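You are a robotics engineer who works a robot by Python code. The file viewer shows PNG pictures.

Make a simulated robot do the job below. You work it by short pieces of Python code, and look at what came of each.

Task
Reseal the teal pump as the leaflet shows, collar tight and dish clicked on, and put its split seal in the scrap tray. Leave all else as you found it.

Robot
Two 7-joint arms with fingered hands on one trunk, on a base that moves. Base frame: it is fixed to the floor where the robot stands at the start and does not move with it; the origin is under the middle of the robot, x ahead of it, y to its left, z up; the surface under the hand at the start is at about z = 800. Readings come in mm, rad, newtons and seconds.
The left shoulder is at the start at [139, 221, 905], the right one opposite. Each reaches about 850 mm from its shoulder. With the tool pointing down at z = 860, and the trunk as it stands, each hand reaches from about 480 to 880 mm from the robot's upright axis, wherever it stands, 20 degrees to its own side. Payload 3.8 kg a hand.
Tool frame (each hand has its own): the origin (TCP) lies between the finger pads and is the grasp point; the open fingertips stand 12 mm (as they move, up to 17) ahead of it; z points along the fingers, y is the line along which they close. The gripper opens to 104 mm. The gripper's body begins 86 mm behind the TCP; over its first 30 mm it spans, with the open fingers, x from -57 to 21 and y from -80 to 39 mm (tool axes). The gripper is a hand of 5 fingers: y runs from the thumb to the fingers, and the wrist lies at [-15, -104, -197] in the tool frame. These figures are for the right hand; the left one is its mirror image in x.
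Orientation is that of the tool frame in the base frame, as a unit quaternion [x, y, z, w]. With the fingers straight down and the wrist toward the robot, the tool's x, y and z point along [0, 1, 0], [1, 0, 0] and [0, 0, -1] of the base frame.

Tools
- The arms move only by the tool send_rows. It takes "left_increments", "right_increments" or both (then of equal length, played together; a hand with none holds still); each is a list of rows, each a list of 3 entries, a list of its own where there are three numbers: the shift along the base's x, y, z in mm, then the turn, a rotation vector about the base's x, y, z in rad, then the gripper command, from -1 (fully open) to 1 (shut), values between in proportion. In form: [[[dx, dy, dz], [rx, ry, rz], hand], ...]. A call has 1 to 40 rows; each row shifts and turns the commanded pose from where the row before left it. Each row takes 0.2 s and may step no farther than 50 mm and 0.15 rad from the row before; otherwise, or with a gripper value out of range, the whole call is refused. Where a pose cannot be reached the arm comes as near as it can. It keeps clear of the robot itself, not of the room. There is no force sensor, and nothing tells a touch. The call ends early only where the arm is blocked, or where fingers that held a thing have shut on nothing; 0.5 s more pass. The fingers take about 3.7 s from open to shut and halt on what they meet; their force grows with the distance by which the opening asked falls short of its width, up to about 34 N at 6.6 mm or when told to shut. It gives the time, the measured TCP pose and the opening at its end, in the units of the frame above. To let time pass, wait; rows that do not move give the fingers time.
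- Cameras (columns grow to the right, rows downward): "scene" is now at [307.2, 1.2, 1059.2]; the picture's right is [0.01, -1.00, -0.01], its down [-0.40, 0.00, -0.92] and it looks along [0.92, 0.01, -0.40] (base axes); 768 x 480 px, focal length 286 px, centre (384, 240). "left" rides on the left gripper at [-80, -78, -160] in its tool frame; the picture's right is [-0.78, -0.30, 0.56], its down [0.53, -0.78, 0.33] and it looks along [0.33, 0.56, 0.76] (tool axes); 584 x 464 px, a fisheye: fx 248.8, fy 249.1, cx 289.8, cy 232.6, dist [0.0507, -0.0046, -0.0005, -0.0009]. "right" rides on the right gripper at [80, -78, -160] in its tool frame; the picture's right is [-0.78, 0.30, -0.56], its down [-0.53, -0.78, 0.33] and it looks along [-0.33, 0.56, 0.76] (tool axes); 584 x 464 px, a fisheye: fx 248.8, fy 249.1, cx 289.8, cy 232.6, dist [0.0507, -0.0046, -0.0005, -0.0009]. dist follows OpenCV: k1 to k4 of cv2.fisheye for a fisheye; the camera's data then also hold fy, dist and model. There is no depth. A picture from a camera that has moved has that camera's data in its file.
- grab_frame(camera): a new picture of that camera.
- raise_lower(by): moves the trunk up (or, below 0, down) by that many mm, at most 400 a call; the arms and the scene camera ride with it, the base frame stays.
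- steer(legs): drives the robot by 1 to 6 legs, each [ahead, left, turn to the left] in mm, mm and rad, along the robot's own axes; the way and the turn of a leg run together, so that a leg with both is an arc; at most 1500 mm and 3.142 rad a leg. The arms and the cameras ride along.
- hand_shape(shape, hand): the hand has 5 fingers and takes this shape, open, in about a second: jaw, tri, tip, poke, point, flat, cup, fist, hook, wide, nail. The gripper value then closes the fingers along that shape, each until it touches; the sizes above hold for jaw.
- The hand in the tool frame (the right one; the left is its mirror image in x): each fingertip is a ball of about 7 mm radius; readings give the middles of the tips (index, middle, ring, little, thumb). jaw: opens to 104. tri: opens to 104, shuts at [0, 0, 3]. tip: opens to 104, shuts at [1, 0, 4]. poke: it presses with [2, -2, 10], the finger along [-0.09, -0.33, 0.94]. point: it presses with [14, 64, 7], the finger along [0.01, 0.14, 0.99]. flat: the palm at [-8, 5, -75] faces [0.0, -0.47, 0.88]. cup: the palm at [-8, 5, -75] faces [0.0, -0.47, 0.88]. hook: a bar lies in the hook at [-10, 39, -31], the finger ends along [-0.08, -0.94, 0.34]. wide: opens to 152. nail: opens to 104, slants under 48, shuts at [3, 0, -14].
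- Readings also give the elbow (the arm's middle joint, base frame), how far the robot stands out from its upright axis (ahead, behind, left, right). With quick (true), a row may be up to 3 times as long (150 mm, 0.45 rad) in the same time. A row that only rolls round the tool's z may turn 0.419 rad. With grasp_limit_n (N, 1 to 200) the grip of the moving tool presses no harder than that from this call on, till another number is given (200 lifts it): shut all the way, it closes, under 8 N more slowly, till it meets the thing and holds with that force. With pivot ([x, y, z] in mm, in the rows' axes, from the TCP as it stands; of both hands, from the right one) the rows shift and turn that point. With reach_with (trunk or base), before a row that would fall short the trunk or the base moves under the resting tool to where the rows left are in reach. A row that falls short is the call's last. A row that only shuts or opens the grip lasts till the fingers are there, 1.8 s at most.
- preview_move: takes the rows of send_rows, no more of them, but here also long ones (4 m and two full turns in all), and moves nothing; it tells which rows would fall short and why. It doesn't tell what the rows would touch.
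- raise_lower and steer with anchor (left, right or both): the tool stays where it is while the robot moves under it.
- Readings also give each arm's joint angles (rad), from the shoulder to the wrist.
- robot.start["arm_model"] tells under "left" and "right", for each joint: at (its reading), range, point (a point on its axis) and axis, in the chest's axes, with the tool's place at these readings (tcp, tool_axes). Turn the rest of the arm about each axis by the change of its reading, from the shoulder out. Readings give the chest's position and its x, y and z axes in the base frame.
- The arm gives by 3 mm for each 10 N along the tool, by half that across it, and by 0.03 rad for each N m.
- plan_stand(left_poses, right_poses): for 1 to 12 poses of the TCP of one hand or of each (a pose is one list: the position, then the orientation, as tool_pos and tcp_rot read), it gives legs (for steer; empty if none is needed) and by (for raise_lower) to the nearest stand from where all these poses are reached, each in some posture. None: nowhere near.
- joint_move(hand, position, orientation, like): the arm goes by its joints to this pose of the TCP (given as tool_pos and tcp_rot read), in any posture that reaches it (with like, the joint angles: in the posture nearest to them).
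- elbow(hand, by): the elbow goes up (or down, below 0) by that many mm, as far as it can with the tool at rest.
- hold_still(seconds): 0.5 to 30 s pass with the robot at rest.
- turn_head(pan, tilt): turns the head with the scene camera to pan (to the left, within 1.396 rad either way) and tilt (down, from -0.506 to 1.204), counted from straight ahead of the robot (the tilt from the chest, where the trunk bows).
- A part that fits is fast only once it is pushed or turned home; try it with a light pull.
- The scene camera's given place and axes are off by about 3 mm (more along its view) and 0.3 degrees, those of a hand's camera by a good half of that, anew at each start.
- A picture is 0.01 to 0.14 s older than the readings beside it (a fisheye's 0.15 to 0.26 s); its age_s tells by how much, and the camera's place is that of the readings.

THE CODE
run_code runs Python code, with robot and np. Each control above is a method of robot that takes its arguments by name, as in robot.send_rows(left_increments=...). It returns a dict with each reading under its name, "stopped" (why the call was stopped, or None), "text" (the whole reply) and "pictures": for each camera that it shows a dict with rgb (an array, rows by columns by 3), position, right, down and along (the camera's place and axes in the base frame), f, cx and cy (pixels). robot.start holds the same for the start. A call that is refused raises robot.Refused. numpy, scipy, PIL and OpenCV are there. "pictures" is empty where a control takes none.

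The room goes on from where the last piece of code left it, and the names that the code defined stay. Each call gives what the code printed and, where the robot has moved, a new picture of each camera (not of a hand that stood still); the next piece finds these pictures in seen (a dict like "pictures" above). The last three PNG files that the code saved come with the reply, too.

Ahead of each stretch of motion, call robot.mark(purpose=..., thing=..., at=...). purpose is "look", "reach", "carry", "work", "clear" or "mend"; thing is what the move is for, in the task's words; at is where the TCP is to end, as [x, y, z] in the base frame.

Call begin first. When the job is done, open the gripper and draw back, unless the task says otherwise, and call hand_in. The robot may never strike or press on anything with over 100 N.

Request:
begin()

```text
The code runs in /workdir/runs/start0.
time: 0.0
left_tool_pos: [571.0, 172.1, 1135.4]
left_tcp_rot: [0.707, 0.707, 0.0, 0.0]
left_gripper_width: 103.8
left_shape: jaw
left_fingertips: [[-6.4, 58.0, 2.6], [10.1, 58.5, 4.1], [28.2, 60.3, 0.0], [42.5, 56.6, -19.0], [-0.7, -58.6, 1.7]]
left_joint angles: [2.683, 0.539, -1.094, 1.241, 1.396, -2.011, 0.66]
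left_elbow: [344.3, 348.6, 1073.2]
right_tool_pos: [501.3, -300.9, 1108.2]
right_tcp_rot: [0.707, 0.707, 0.0, 0.0]
right_gripper_width: 104.0
right_shape: jaw
right_fingertips: [[6.5, 58.0, 3.1], [-11.3, 59.0, 4.3], [-27.9, 58.8, 0.3], [-42.6, 57.0, -18.8], [0.6, -58.8, 1.7]]
right_joint angles: [0.461, 2.257, 0.791, 1.545, 2.093, -1.585, 0.445]
right_elbow: [162.9, -436.2, 1104.8]
trunk travel left (down, up): [-27.0, 430.0]
robot x, y, heading: [1.3, 0.5, 0.005]
stands out: [647.0, 320.0, 427.0, 511.0]
chest position: [103.9, 0.1, 923.9]
chest axes: [[0.8877, 0.0, -0.4605], [0.0, 1.0, 0.0], [0.4605, 0.0, 0.8877]]
head pan, tilt: [0.014, -0.072]
at 0 s; pictures: scene, right, left
```

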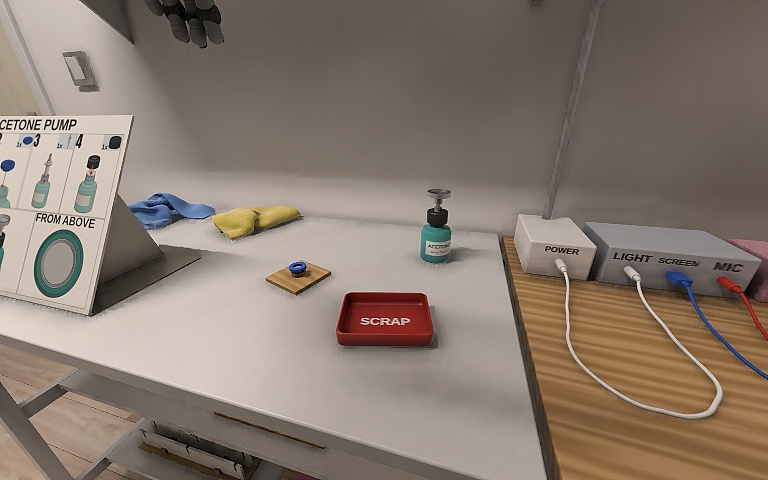

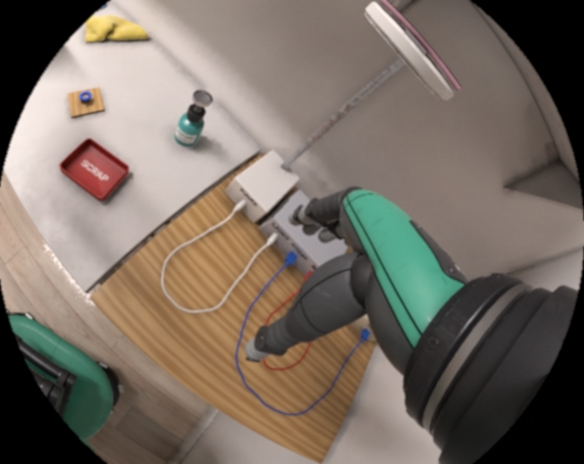

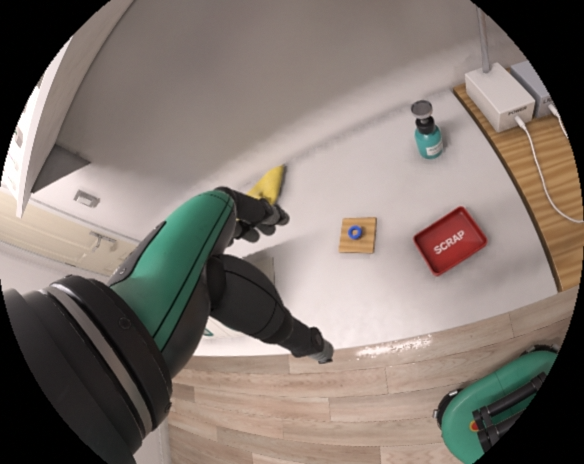

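```python
from PIL import Image
import cv2, json
print(robot.start.keys())
print(robot.start['arm_model'])
p0=robot.start['pictures']
for k in p0: print(k,{a:b for a,b in p0[k].items() if a!='rgb'})
def crop(pic,box,s,name):
    im=Image.fromarray(pic['rgb'] if isinstance(pic,dict) else pic).crop(box)
    im=im.resize((int(im.width*s),int(im.height*s)),Image.BICUBIC); im.save(name)
crop(p0['scene'],(400,175,480,275),9,'a.png')
robot.mark(purpose="look",thing="leaflet",at=[571,172,1135])
r=robot.turn_head(pan=0.85,tilt=-0.05)
print(r['text'])
pl=r['pictures']['scene']
crop(pl,(230,90,530,330),4,'b.png')
```

```text
dict_keys(['stopped', 'text', 'time', 'left_tool_pos', 'left_tcp_rot', 'left_gripper_width', 'left_shape', 'left_fingertips', 'left_joint angles', 'left_elbow', 'right_tool_pos', 'right_tcp_rot', 'right_gripper_width', 'right_shape', 'right_fingertips', 'right_joint angles', 'right_elbow', 'trunk travel left (down, up)', 'robot x, y, heading', 'stands out', 'chest position', 'chest axes', 'head pan, tilt', 'pictures', 'arm_model'])
{'left': {'at': [2.68292, 0.53861, -1.09485, 1.24006, 1.39696, -2.0101, 0.66043], 'range': [[-1.15192, 2.96706], [-0.40143, 2.56563], [-2.56563, 2.56563], [0.03491, 2.51327], [-2.86234, 2.86234], [-2.00713, 2.00713], [-3.00197, 3.00197]], 'point': [[39.6, 152.1, 0.1], [39.6, 221.1, 0.1], [72.8, 266.1, 67.6], [144.3, 348.3, 243.0], [149.1, 311.8, 345.6], [132.5, 188.0, 530.4], [182.1, 188.0, 506.6]], 'axis': [[0.0, -1.0, 0.0], [-0.8968, 0.0, 0.4425], [-0.3798, -0.5129, -0.7698], [0.9011, -0.3933, -0.1825], [0.0745, 0.5551, -0.8284], [-0.2649, -0.7899, -0.5531], [-0.9018, -0.0002, 0.4321]], 'slides': [False, False, False, False, False, False, False], 'tcp': [316.0, 173.0, 403.3], 'tool_axes': [[-0.0003, 1.0, -0.0002], [0.8878, 0.0003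, 0.4601], [0.4601, 0.0, -0.8878]]}, 'right': {'at': [0.46059, 2.25671, 0.79098, 1.54514, 2.09317, -1.58424, 0.44506], 'range': [[-1.15192, 2.96706], [-0.40143, 2.56563], [-2.56563, 2.56563], [0.03491, 2.51327], [-2.86234, 2.86234], [-2.00713, 2.00713], [-3.00197, 3.00197]], 'point': [[39.5, -152.1, 0.1], [39.5, -221.1, 0.1], [14.9, -288.9, 49.8], [-31.3, -433.7, 189.6], [-0.3, -411.8, 291.8], [83.9, -315.8, 474.7], [133.5, -315.8, 450.9]], 'axis': [[0.0, -1.0, 0.0], [-0.8956, 0.0, -0.4448], [-0.2818, -0.7738, 0.5673], [-0.8789, 0.4454, 0.171], [0.3776, 0.4304, 0.8199], [0.1858, -0.9026, 0.3883], [0.902, -0.0001, -0.4318]], 'slides': [False, False, False, False, False, False, False], 'tcp': [267.4, -300.8, 347.7], 'tool_axes': [[0.0001, 1.0, 0.0], [0.8877, -0.0001, 0.4604], [0.4604, 0.0, -0.8877]]}}
scene {'position': array([ 307.2,    1.2, 1059.2]), 'right': array([ 0.012 , -0.9999, -0.0063]), 'down': array([-0.3962,  0.001 , -0.9182]), 'along': array([ 0.9181,  0.0135, -0.3962]), 'f': 286.0, 'cx': 384.0, 'cy': 240.0, 'age_s': 0.033}
right {'position': array([ 423.4, -220.1, 1270.3]), 'right': array([ 0.2975, -0.7747,  0.5579]), 'down': array([-0.7758, -0.5368, -0.3315]), 'along': array([ 0.5563, -0.3342, -0.7608]), 'f': 248.8, 'cx': 289.8, 'cy': 232.6, 'fy': 249.1, 'dist': array([ 0.0507, -0.0046, -0.0005, -0.0009]), 'model': 'fisheye', 'age_s': 0.187}
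left {'position': array([ 493.3,   92.2, 1295.5]), 'right': array([-0.2961, -0.7754, -0.5578]), 'down': array([-0.7769,  0.5353, -0.3317]), 'along': array([ 0.5558,  0.3351, -0.7609]), 'f': 248.8, 'cx': 289.8, 'cy': 232.6, 'fy': 249.1, 'dist': array([ 0.0507, -0.0046, -0.0005, -0.0009]), 'model': 'fisheye', 'age_s': 0.227}
time: 1.6
left_tool_pos: [571.0, 172.1, 1135.4]
left_tcp_rot: [0.707, 0.707, 0.0, 0.0]
left_gripper_width: 103.8
left_shape: jaw
left_fingertips: [[-6.4, 58.0, 2.6], [10.1, 58.5, 4.1], [28.2, 60.3, 0.0], [42.5, 56.6, -19.0], [-0.7, -58.6, 1.7]]
left_joint angles: [2.683, 0.539, -1.094, 1.241, 1.396, -2.011, 0.66]
left_elbow: [344.3, 348.6, 1073.2]
right_tool_pos: [501.3, -301.0, 1108.2]
right_tcp_rot: [0.707, 0.707, 0.0, 0.0]
right_gripper_width: 104.0
right_shape: jaw
right_fingertips: [[6.5, 58.0, 3.1], [-11.3, 59.0, 4.3], [-27.9, 58.8, 0.3], [-42.6, 57.0, -18.8], [0.6, -58.8, 1.7]]
right_joint angles: [0.461, 2.257, 0.791, 1.545, 2.093, -1.585, 0.445]
right_elbow: [162.9, -436.2, 1104.8]
trunk travel left (down, up): [-27.0, 430.0]
robot x, y, heading: [1.3, 0.5, 0.005]
stands out: [647.0, 320.0, 427.0, 511.0]
chest position: [103.9, 0.1, 923.9]
chest axes: [[0.8877, 0.0, -0.4605], [0.0, 1.0, 0.0], [0.4605, 0.0, 0.8877]]
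head pan, tilt: [0.85, -0.052]
Traceback (most recent call last):
  File "code1", line 15, in <module>
    pl=r['pictures']['scene']
       ~~~~~~~~~~~~~^^^^^^^^^
KeyError: 'scene'
at 2 s; pictures: scene, a.png
```

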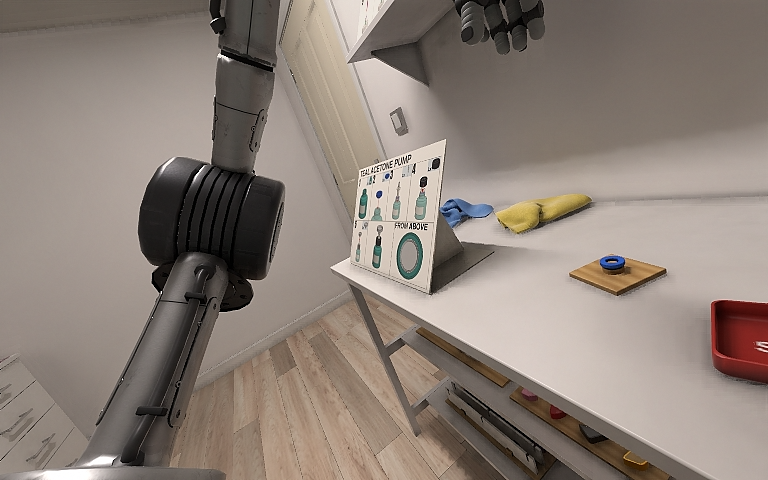

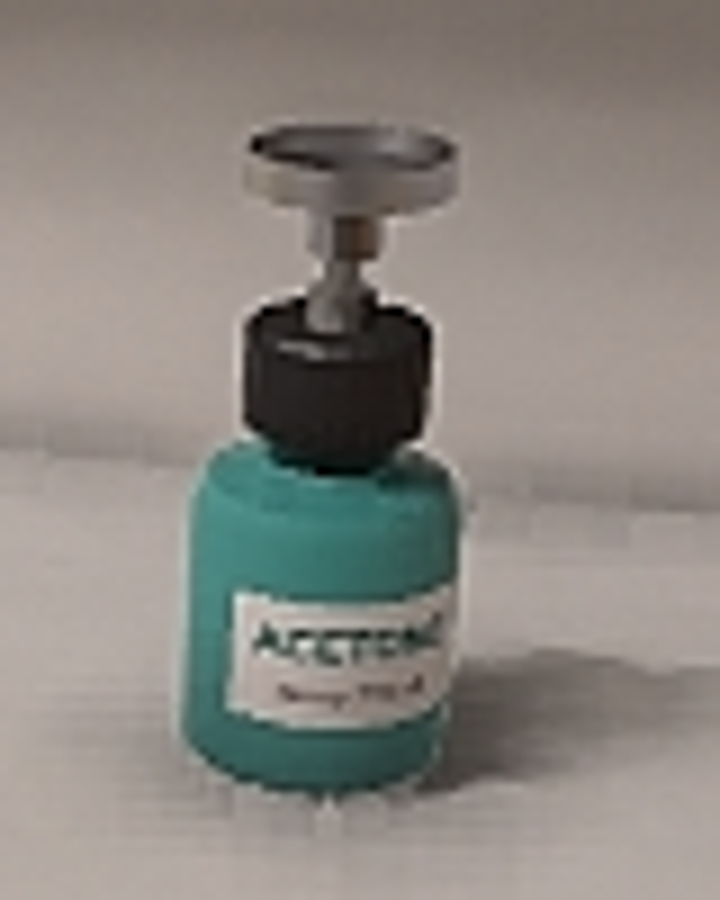

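```python
def grab(cam,n=1):
    ps=[robot.grab_frame(camera=cam)['pictures'][cam] for i in range(n)]
    p=dict(ps[-1]); p['rgb']=np.mean([q['rgb'].astype(float) for q in ps],0).round().astype(np.uint8)
    return p
pl=grab('scene',8)
print({a:b for a,b in pl.items() if a!='rgb'})
crop(pl,(340,130,460,300),7,'a.png')
src=np.float32([[359,169],[446,139],[431,294],[350,263]])
H=cv2.getPerspectiveTransform(src,np.float32([[0,0],[1200,0],[1200,1000],[0,1000]]))
Image.fromarray(cv2.warpPerspective(pl['rgb'],H,(1200,1000),flags=cv2.INTER_LANCZOS4)).save('b.png')
crop(p0['scene'],(0,105,140,320),6,'c.png')
```

```text
{'position': array([ 280.2,   66.5, 1071.3]), 'right': array([ 0.6665, -0.6605, -0.3457]), 'down': array([-0.4294,  0.0391, -0.9023]), 'along': array([ 0.6095,  0.7498, -0.2576]), 'f': 286.0, 'cx': 384.0, 'cy': 240.0, 'age_s': 0.055}
at 2 s; pictures: a.png, b.png, c.png
```

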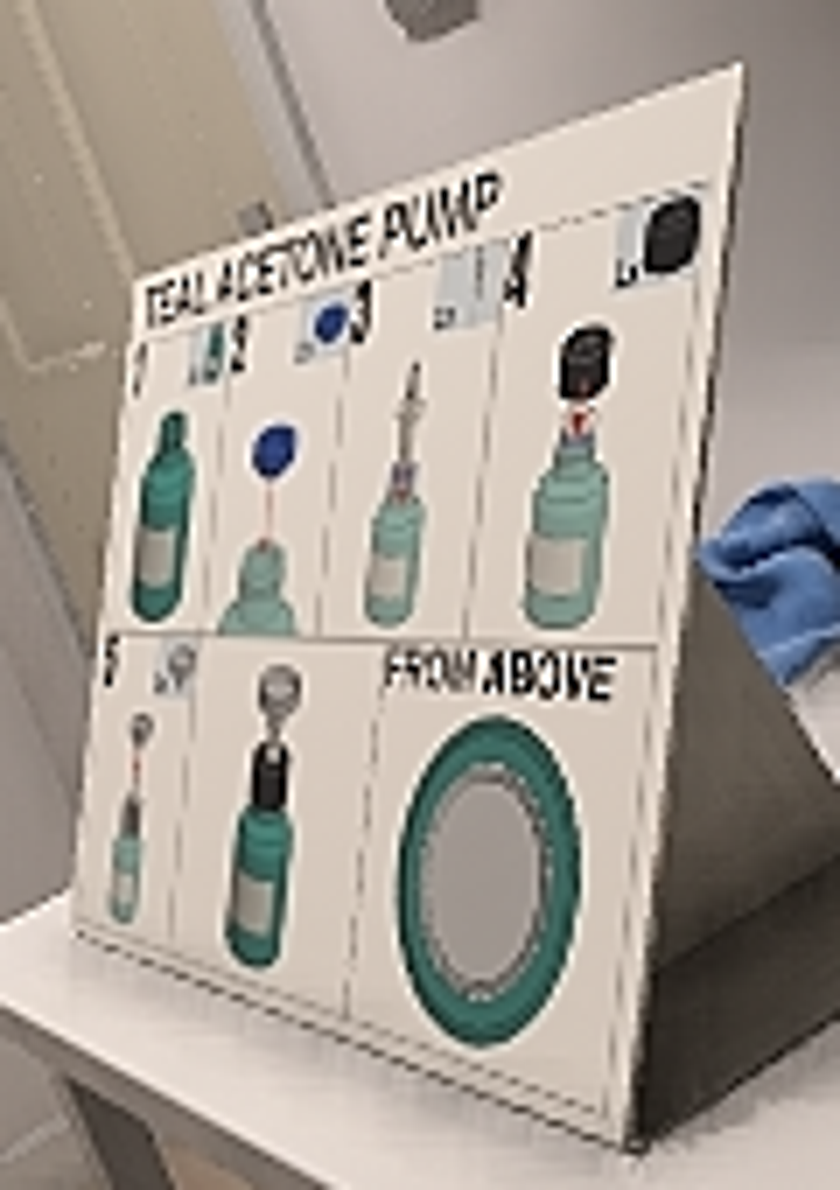

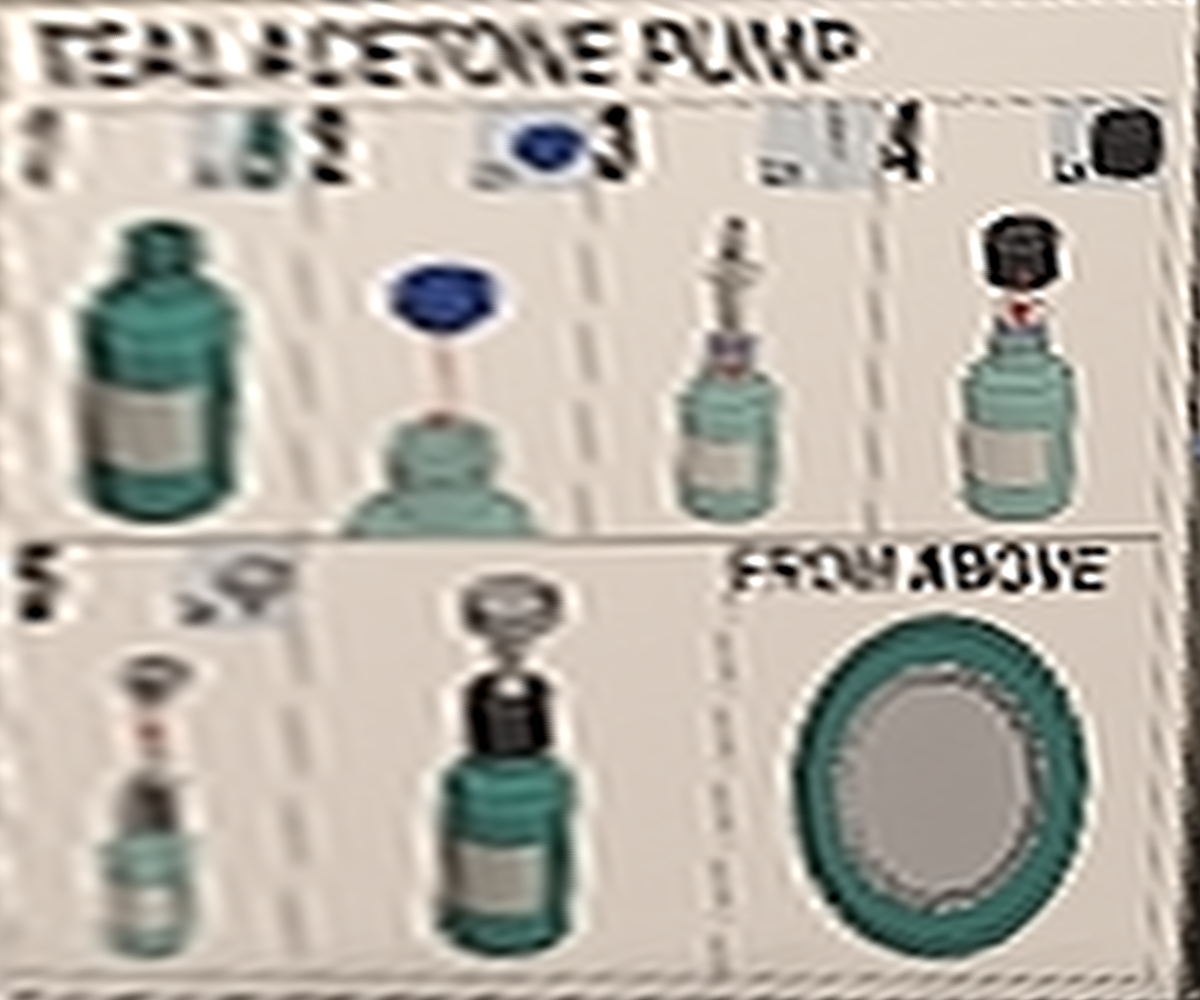

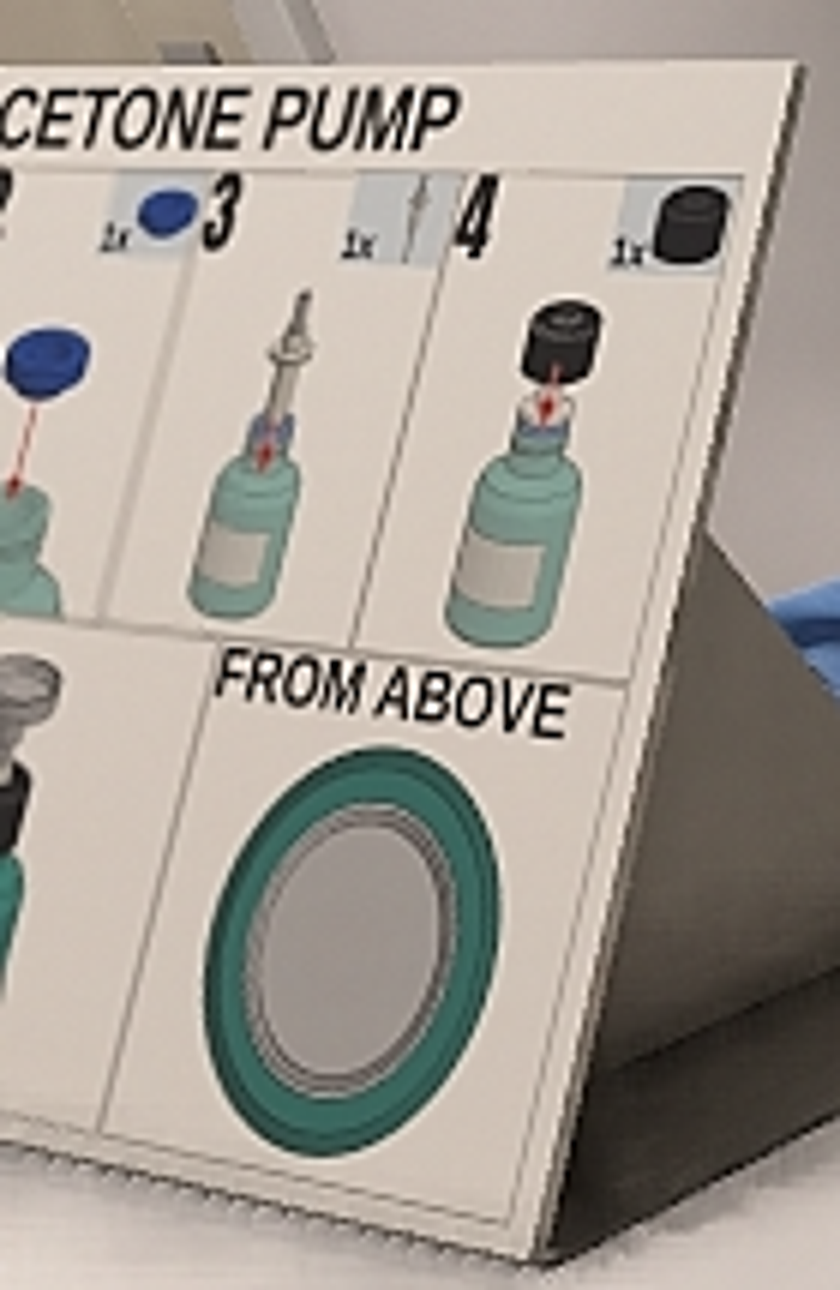

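```python
crop(pl,(560,235,680,305),9,'c.png')
robot.mark(purpose="look",thing="leaflet and teal pump",at=[571,172,1135])
r=robot.turn_head(pan=0.2,tilt=-0.05)
p1=grab('scene',8)
print({a:b for a,b in p1.items() if a!='rgb'})
crop(p1,(0,90,260,330),4.5,'a.png')
```

```text
{'position': array([ 305.3,   17.7, 1058.3]), 'right': array([ 0.1777, -0.9798, -0.0922]), 'down': array([-0.4146,  0.0104, -0.9099]), 'along': array([ 0.8925,  0.1999, -0.4044]), 'f': 286.0, 'cx': 384.0, 'cy': 240.0, 'age_s': 0.048}
at 3 s; pictures: scene, c.png, a.png
```

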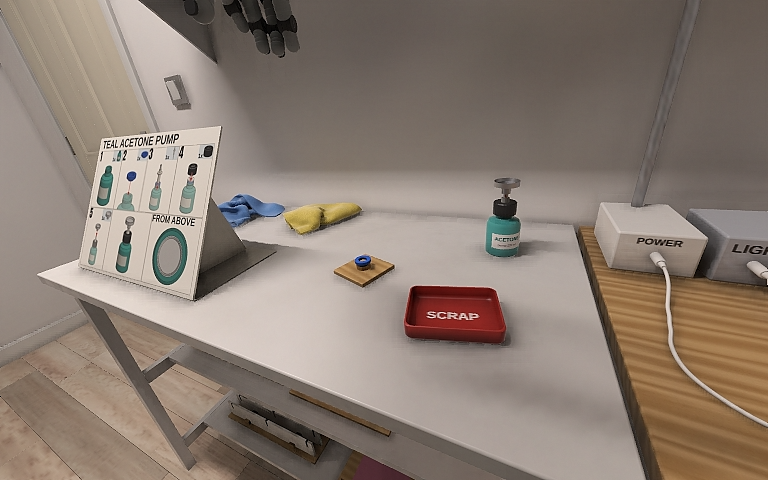

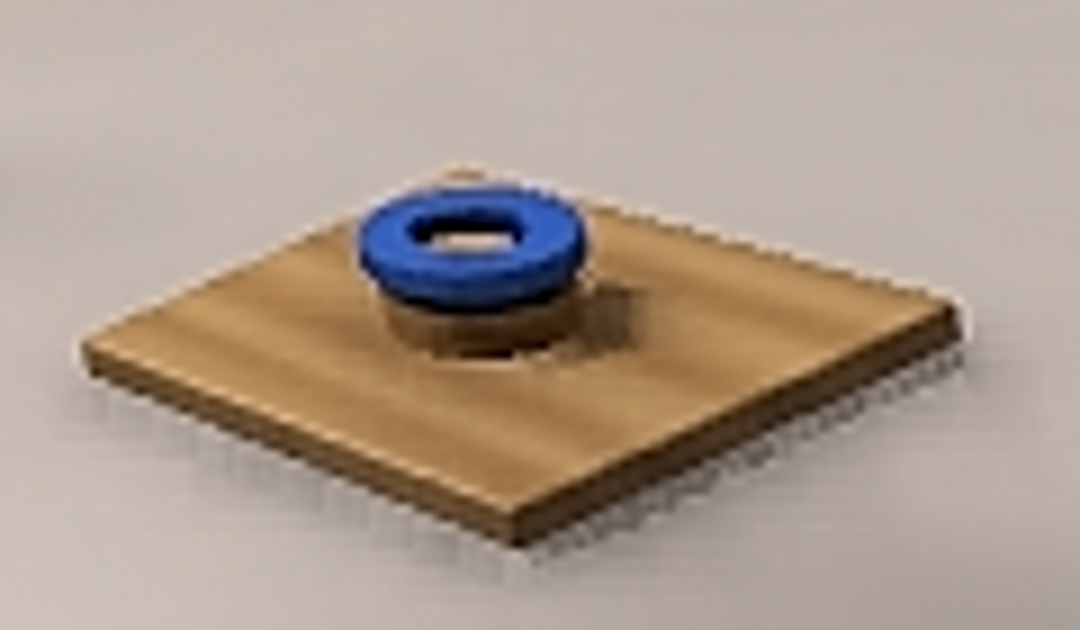

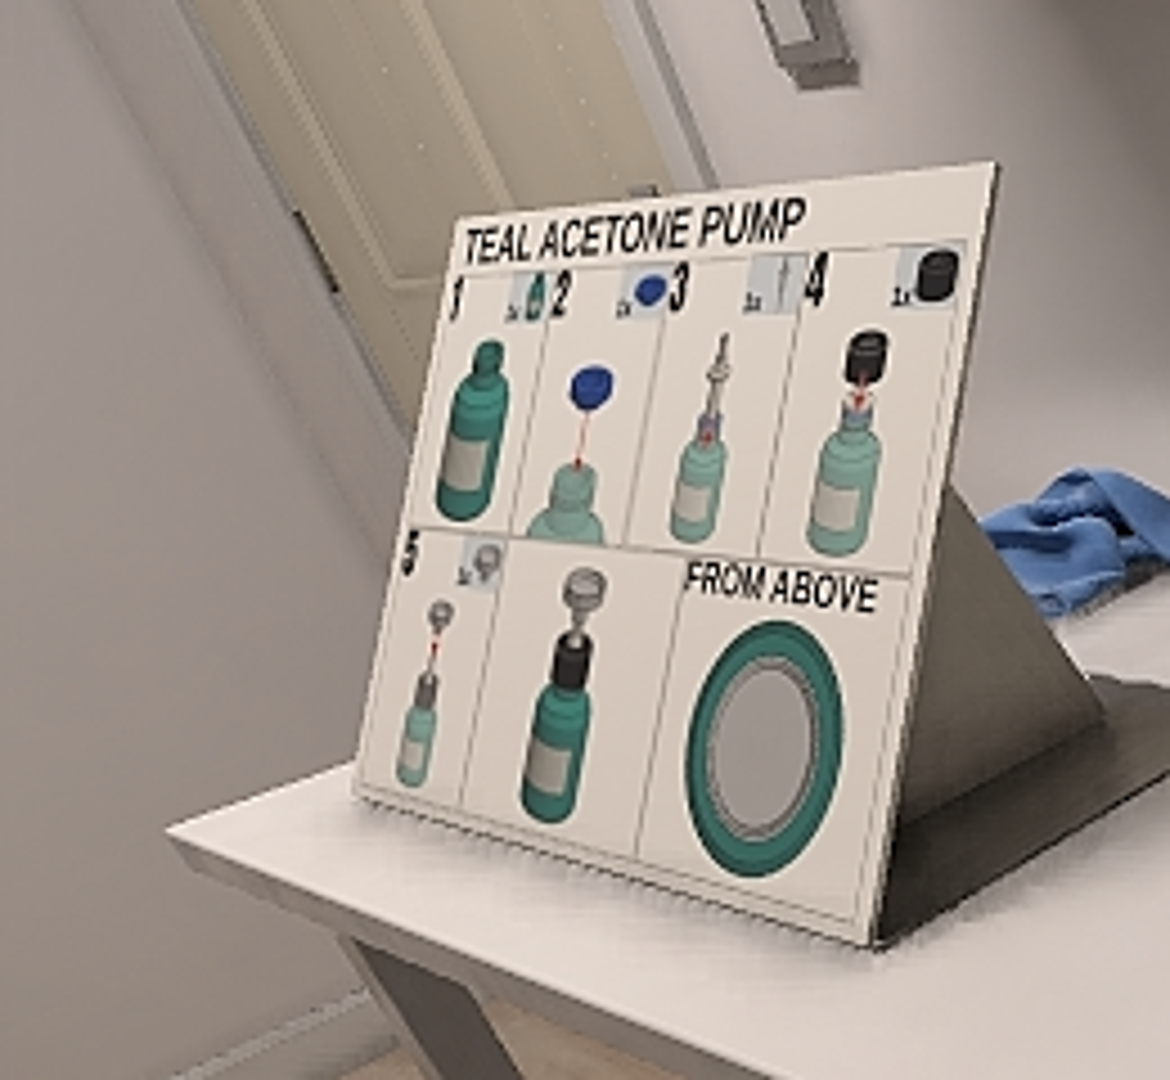

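```python
from scipy.spatial.transform import Rotation as Rot
from scipy.optimize import least_squares
def camR(p): return np.array([p['right'],p['down'],p['along']]).T
def ray(p,u,v):
    if p.get('model')=='fisheye':
        x=(u-p['cx'])/p['f']; y=(v-p['cy'])/p['fy']; td=np.hypot(x,y); k=p['dist']; t=td
        for i in range(20): t=td/(1+k[0]*t**2+k[1]*t**4+k[2]*t**6+k[3]*t**8)
        d=np.array([x/td*np.sin(t),y/td*np.sin(t),np.cos(t)])
    else:
        d=np.array([(u-p['cx'])/p['f'],(v-p['cy'])/p['f'],1]); d/=np.linalg.norm(d)
    return np.array(p['position'],float),camR(p)@d
def proj(p,X):
    X=np.atleast_2d(np.array(X,float)); c=(X-p['position'])@camR(p)
    if p.get('model')=='fisheye':
        r=np.hypot(c[:,0],c[:,1]); t=np.arctan2(r,c[:,2]); k=p['dist']
        td=t*(1+k[0]*t**2+k[1]*t**4+k[2]*t**6+k[3]*t**8)
        return np.stack([p['cx']+p['f']*td*c[:,0]/r,p['cy']+p['fy']*td*c[:,1]/r],1)
    return np.stack([p['cx']+p['f']*c[:,0]/c[:,2],p['cy']+p['f']*c[:,1]/c[:,2]],1)
def onz(p,u,v,z):
    o,d=ray(p,u,v); return o+d*(z-o[2])/d[2]
def tri(obs):
    A=np.zeros((3,3));b=np.zeros(3);rs=[]
    for p,u,v in obs:
        o,d=ray(p,u,v);M=np.eye(3)-np.outer(d,d);A+=M;b+=M@o;rs.append((o,M))
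    X=np.linalg.solve(A,b); return X.round(1),[round(float(np.linalg.norm(M@(X-o))),1) for o,M in rs]
from PIL import ImageDraw
def zoom(p,c,h,s,name=None,curves=(),grid=True,w=None):
    # pixel centre convention: integer coordinate = pixel centre
    w=w or h
    x0,y0=int(round(c[0]-w)),int(round(c[1]-h))
    im=Image.fromarray(p['rgb']).crop((x0,y0,x0+2*w,y0+2*h)).resize((2*w*s,2*h*s),Image.BICUBIC)
    d=ImageDraw.Draw(im)
    if grid:
        st=10 if s>=5 else 20
        for x in range((x0//st+1)*st,x0+2*w,st):
            X=(x-x0+.5)*s; d.line([X,0,X,8],fill='yellow'); d.text((X+2,8),str(x),fill='yellow')
        for y in range((y0//st+1)*st,y0+2*h,st):
            Y=(y-y0+.5)*s; d.line([0,Y,8,Y],fill='yellow'); d.text((10,Y-5),str(y),fill='yellow')
    for cv in curves:
        q=(proj(p,cv)-[x0,y0]+.5)*s
        if len(q)==1: d.ellipse([q[0,0]-3,q[0,1]-3,q[0,0]+3,q[0,1]+3],outline='red')
        else: d.line([tuple(a) for a in q],fill='red')
    if name: im.save(name)
    return im
def hcat(ims,name):
    W=sum(i.width for i in ims);Hh=max(i.height for i in ims);o=Image.new('RGB',(W,Hh));x=0
    for i in ims:o.paste(i,(x,0));x+=i.width
    o.save(name)
def circ(c,r,n=48,R=np.eye(3)):
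    t=np.linspace(0,2*np.pi,n+1); return np.array(c,float)+(R@np.stack([r*np.cos(t),r*np.sin(t),0*t])).T
L0=grab('left',8);R0=grab('right',8)
hcat([zoom(L0,(428,130),40,8),zoom(R0,(193,118),40,8)],'a.png')
hcat([zoom(L0,(358,235),30,10),zoom(R0,(86,102),30,10)],'b.png')
hcat([zoom(p1,(505,217),48,9,w=35),zoom(p1,(364,268),35,10)],'c.png')
```

```text
at 3 s; pictures: a.png, b.png, c.png
```

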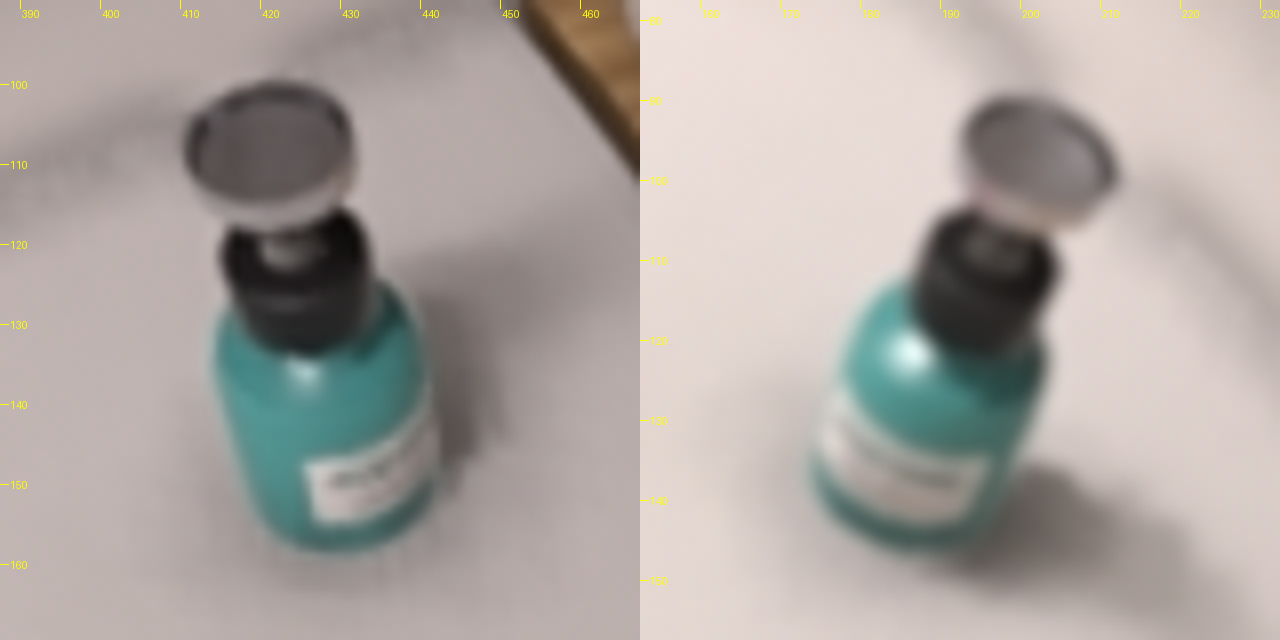

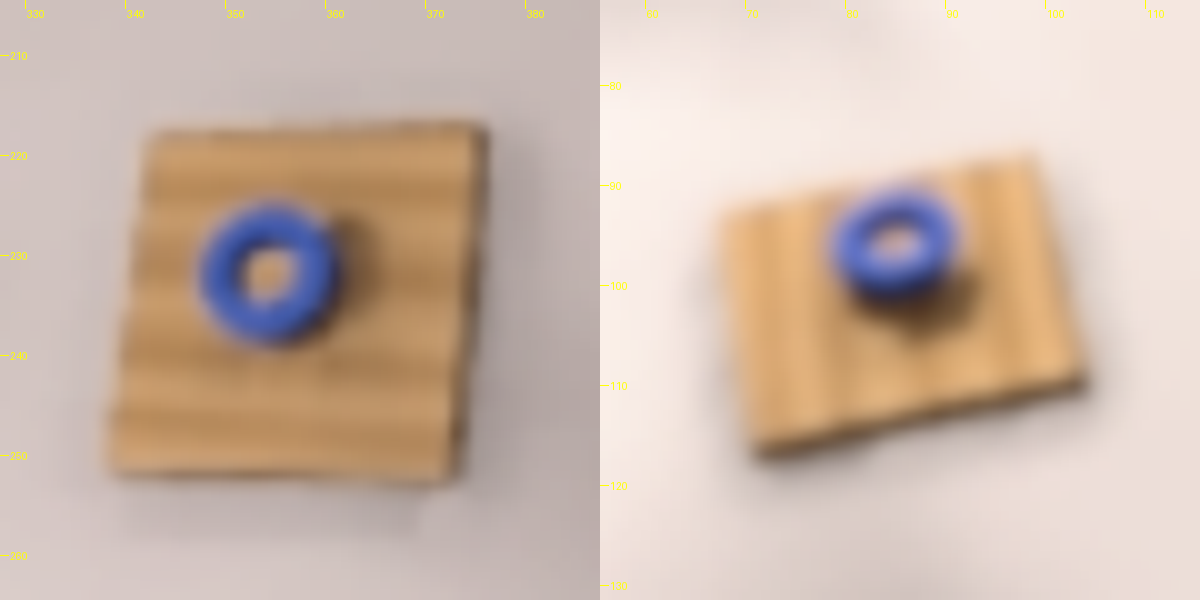

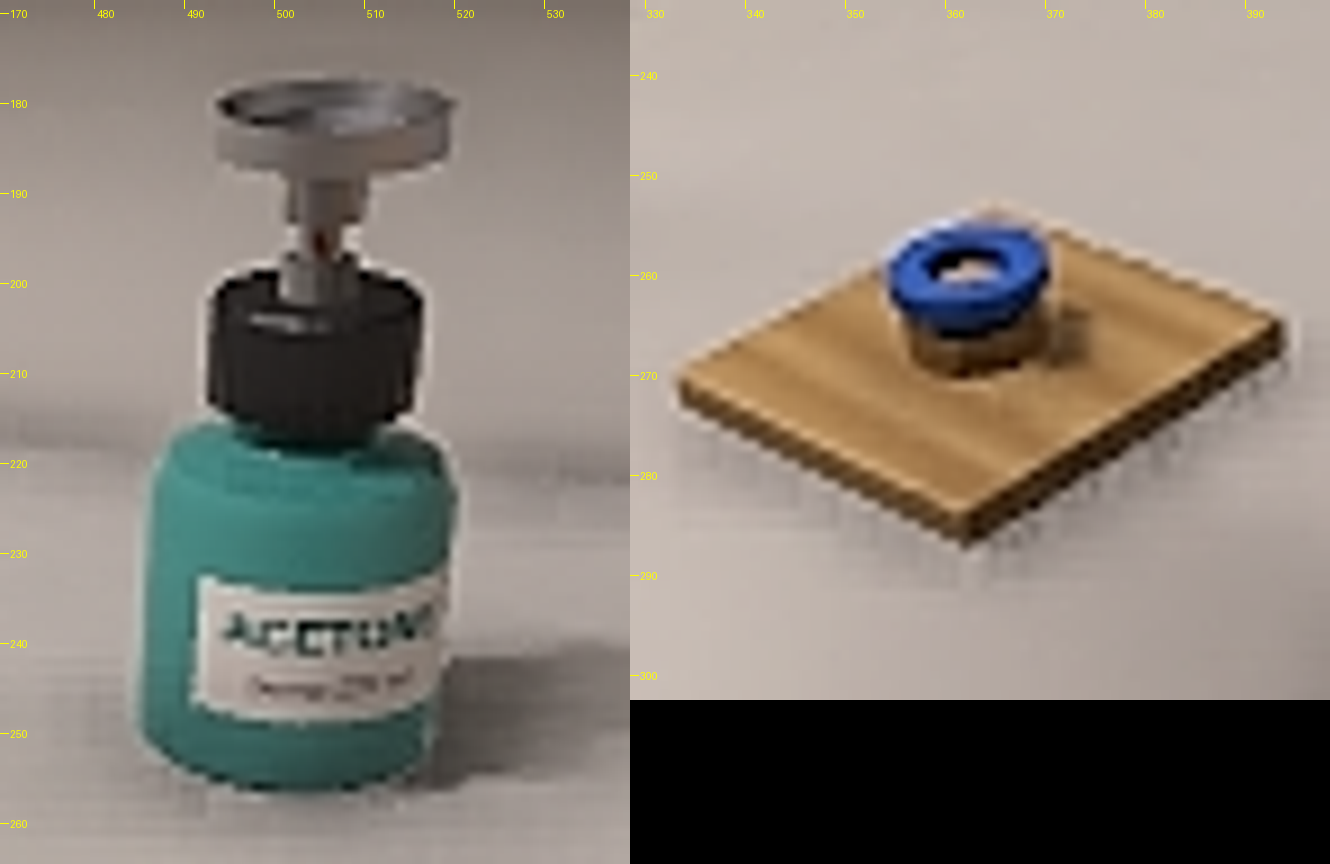

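```python
_grab=grab
def grab(cam,n=4):
    p=_grab(cam,n)
    if cam=='scene': p['cx']=383.5;p['cy']=239.5
    return p
S0=dict(p0['scene'])
for p in (S0,p1,pl): p['cx']=383.5;p['cy']=239.5
print('dish top',tri([(L0,421.1,107.2),(R0,202.3,96.3),(p1,506.8,180.2)]))
print('seal top',tri([(L0,354.2,231.8),(R0,85,95.2),(p1,362.3,259.2),(pl,612.2,261)]))
print('board',tri([(L0,338.2,252),(R0,67.3,92.8),(p1,333.2,270.3)]),tri([(L0,372.3,252.6),(R0,70.7,116),(p1,362,283.8)]),tri([(L0,374.6,216.8),(R0,104,108.5),(p1,393.6,264.2)]))
for u,v in [(345,293),(427,293),(434,335),(336,333)]: print('tray',onz(S0,u,v,820))
for u,v in [(498,234),(546,478),(0,336),(300,216),(440,465)]: print('table',onz(S0,u,v,800))
for u,v in [(195,299),(79,267),(278,252)]: print('leaf',onz(p1,u,v,800))
print('power',[onz(S0,u,v,800) for u,v in [(524,272),(587,281)]])
print('lamp', tri([(R0,287,166),(L0,486,70),(S0,547,218)]))
```

```text
dish top (array([818.3, -89.8, 936.7]), [2.7, 2.9, 3.0])
seal top (array([740.7, 159.6, 823.4]), [2.4, 3.4, 2.2, 1.5])
board (array([728.8, 213.8, 807.8]), [1.6, 2.8, 3.0]) (array([685.3, 148.2, 808.6]), [1.6, 2.5, 2.6]) (array([751.8, 105.9, 808.5]), [2.5, 3.1, 2.8])
tray [662.49943972  63.74612124 820.        ]
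tray [662.81794999 -56.98791593 820.        ]
tray [574.94682526 -54.09519001 820.        ]
tray [577.78914639  63.08489666 820.        ]
table [ 940.14183932 -261.92089991  800.        ]
table [ 439.41983739 -121.96169271  800.        ]
table [592.69353387 504.54489795 800.        ]
table [1077.00477089  249.37292156  800.        ]
table [447.75064857 -41.15463042 800.        ]
leaf [639.30511591 428.63133674 800.        ]
leaf [740.54275141 833.86452934 800.        ]
leaf [814.66670028 371.4881659  800.        ]
power [array([ 759.56979294, -244.59838871,  800.        ]), array([ 729.14331952, -337.57020928,  800.        ])]
lamp (array([ 872.4, -327.9,  866.7]), [5.0, 2.5, 3.2])
at 3 s; pictures: none, as the robot has not moved
```

```python
def onaxis(p,u,v,xy,off=0):
    # height where the pixel's ray passes at horizontal range of xy (+off, away from the camera); and lateral offset
    o,d=ray(p,u,v); h=np.array(xy)-o[:2]; D=np.linalg.norm(h); h/=D
    t=(D+off)/(d[:2]@h); X=o+t*d
    return round(X[2],1), round(float((X[:2]-xy)@np.array([-h[1],h[0]])),1)
B=np.array([818.3,-89.8])
def px(x,y): return 470+x/9-.5,169+y/9-.5
for n,x,y,off in [('dish L',216,105,0),('dish R',456,105,0),('dish topfront',335,128,-20),('dish botfront',335,177,-20),('hub L',287,200,0),('hub R',368,200,0),('hub bot',325,226,-7),('stem L',300,240,0),('stem R',343,240,0),('body L',280,275,0),('body R',360,275,0),('body top',320,258,0),('collar L',209,320,0),('collar R',425,320,0),('collar top back',320,268,17),('collar top front',320,335,-17),('collar bot front',312,448,-19),('bot L',150,490,0),('bot R',458,490,0),('base L',138,725,0),('base R',435,725,0),('base front',300,793,-28)]:
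    print(n,onaxis(p1,*px(x,y),B,off))
def prof(B,z0=803):
    return [circ([*B,z0+h],r) for r,h in [(20.5,134),(20.5,124),(19,100),(19,76),(28,60),(28,0)]]
hcat([zoom(L0,(428,130),40,6,curves=prof(B),w=30),zoom(R0,(193,118),40,6,curves=prof(B),w=30),zoom(p1,(505,217),48,8,w=30,curves=prof(B))],'a.png')
```

```text
dish L (np.float64(934.3), 19.5)
dish R (np.float64(934.1), -22.3)
dish topfront (np.float64(934.7), -1.8)
dish botfront (np.float64(925.7), -2.5)
hub L (np.float64(915.8), 5.6)
hub R (np.float64(916.0), -8.7)
hub bot (np.float64(912.8), -1.6)
stem L (np.float64(907.9), 2.7)
stem R (np.float64(908.1), -5.0)
body L (np.float64(900.9), 5.8)
body R (np.float64(901.2), -8.5)
body top (np.float64(904.4), -1.2)
collar L (np.float64(891.4), 18.2)
collar R (np.float64(892.5), -20.7)
collar top back (np.float64(897.4), -1.3)
collar top front (np.float64(894.4), -2.2)
collar bot front (np.float64(872.4), -2.5)
bot L (np.float64(854.7), 27.4)
bot R (np.float64(857.9), -29.6)
base L (np.float64(800.9), 27.2)
base R (np.float64(806.4), -30.1)
base front (np.float64(802.5), -5.5)
at 3 s; pictures: a.png
```

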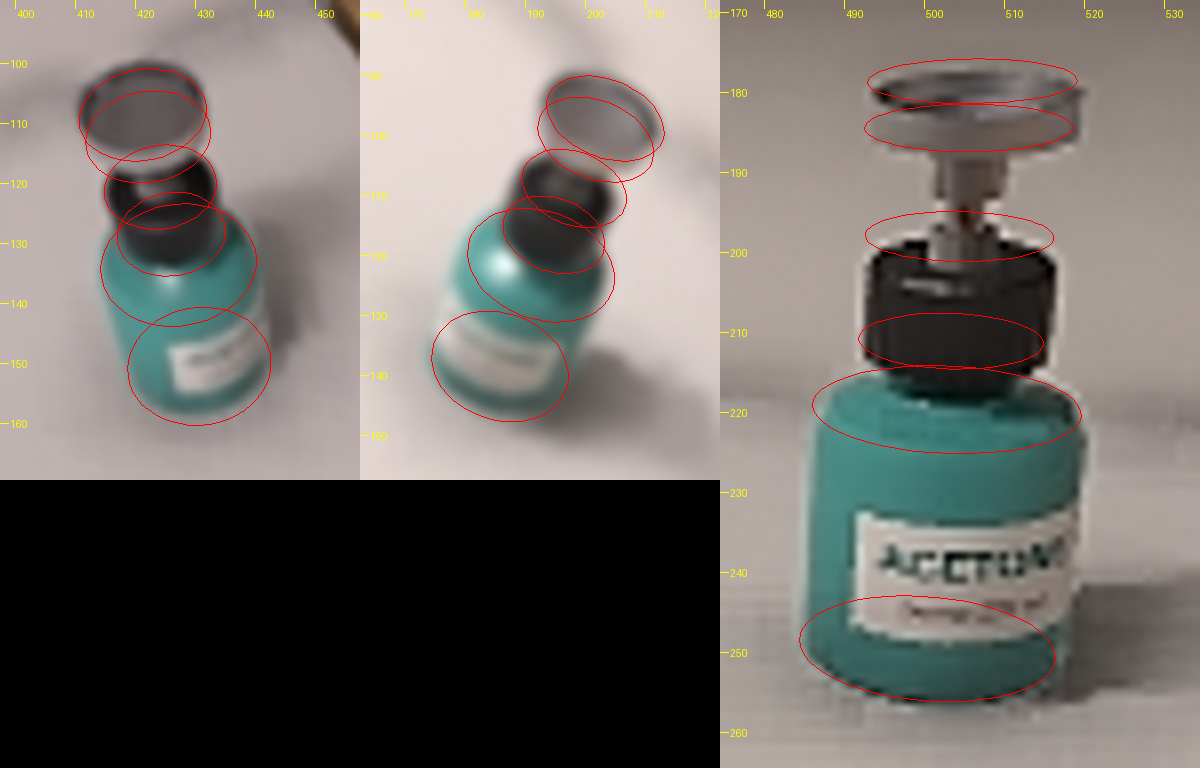

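```python
def topview(p,z,xr,yr,s=1.0):
    xs=np.arange(xr[1],xr[0],-1/s);ys=np.arange(yr[1],yr[0],-1/s)
    X,Y=np.meshgrid(xs,ys,indexing='ij');P=np.stack([X.ravel(),Y.ravel(),np.full(X.size,z)],1)
    q=proj(p,P).astype(np.float32).reshape(*X.shape,2)
    im=Image.fromarray(cv2.remap(p['rgb'],q[...,0],q[...,1],cv2.INTER_CUBIC));d=ImageDraw.Draw(im)
    st=100 if s<2 else 10
    for x in range(int(np.ceil(xr[0]/st)*st),int(xr[1]),st):
        d.text((0,(xr[1]-x)*s-5),str(x),fill='red')
        for y in range(int(np.ceil(yr[0]/st)*st),int(yr[1]),st):
            a,b=(yr[1]-y)*s,(xr[1]-x)*s; d.ellipse([a-1,b-1,a+1,b+1],fill='red')
    for y in range(int(np.ceil(yr[0]/st)*st),int(yr[1]),st): d.text(((yr[1]-y)*s-8,0),str(y),fill='red')
    return im
hcat([topview(L0,802,(200,1150),(-600,500),.65),topview(R0,802,(200,1150),(-800,300),.65)],'a.png')
hcat([topview(L0,200,(-100,800),(-500,500),.65),topview(R0,200,(-100,800),(-600,400),.65)],'b.png')
print('bracket tip L',tri([(L0,90,162),(p1,217,63),(pl,429,86),(S0,134,43)]))
print('bracket tip R',tri([(R0,503,187),(S0,534,7)]))
print('shelf corner',tri([(L0,19,217),(pl,348,63)]))
o,d=ray(R0,402,62); print('lamp top',onaxis(R0,402,62,np.array([872,-328.])))
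for u,v in [(372,5),(450,98)]: print([onz(R0,u,v,z).round() for z in (1150,1200)], ray(R0,u,v)[1])
print('table corner',tri([(R0,86,292),(L0,558,293)]), 'left corner',tri([(p1,38,275),(pl,331,267)]),onz(p1,38,275,802))
print('leg foot',onz(p1,190,468,0),onz(pl,417,435,0))
hcat([Image.fromarray(R0['rgb']).resize((876,696)),Image.fromarray(L0['rgb']).resize((876,696))],'c.png')
```

```text
bracket tip L (array([1243.6,  704.2, 1248. ]), [2.9, 0.6, 2.6, 1.9])
bracket tip R (array([ 407.8, -109.2, 1186.8]), [110.3, 110.3])
shelf corner (array([1015.8,  822.5, 1393.7]), [5.1, 5.1])
lamp top (np.float64(1216.9), 6.9)
[array([2883., -231., 1150.]), array([1860., -227., 1200.])] [ 0.99871636 -0.00452673 -0.0488557 ]
[array([ 2391., -1106.,  1150.]), array([1573., -738., 1200.])] [ 0.91031341 -0.40995144 -0.05564431]
table corner (array([ 426.4, -119. ,  801.4]), [0.5, 0.5]) left corner (array([748.1, 990.3, 773.9]), [2.8, 2.8]) [700.75262364 892.00154623 802.        ]
leg foot [741.91932024 880.10813427   0.        ] [741.6194982  885.20367504   0.        ]
at 3 s; pictures: a.png, b.png, c.png
```

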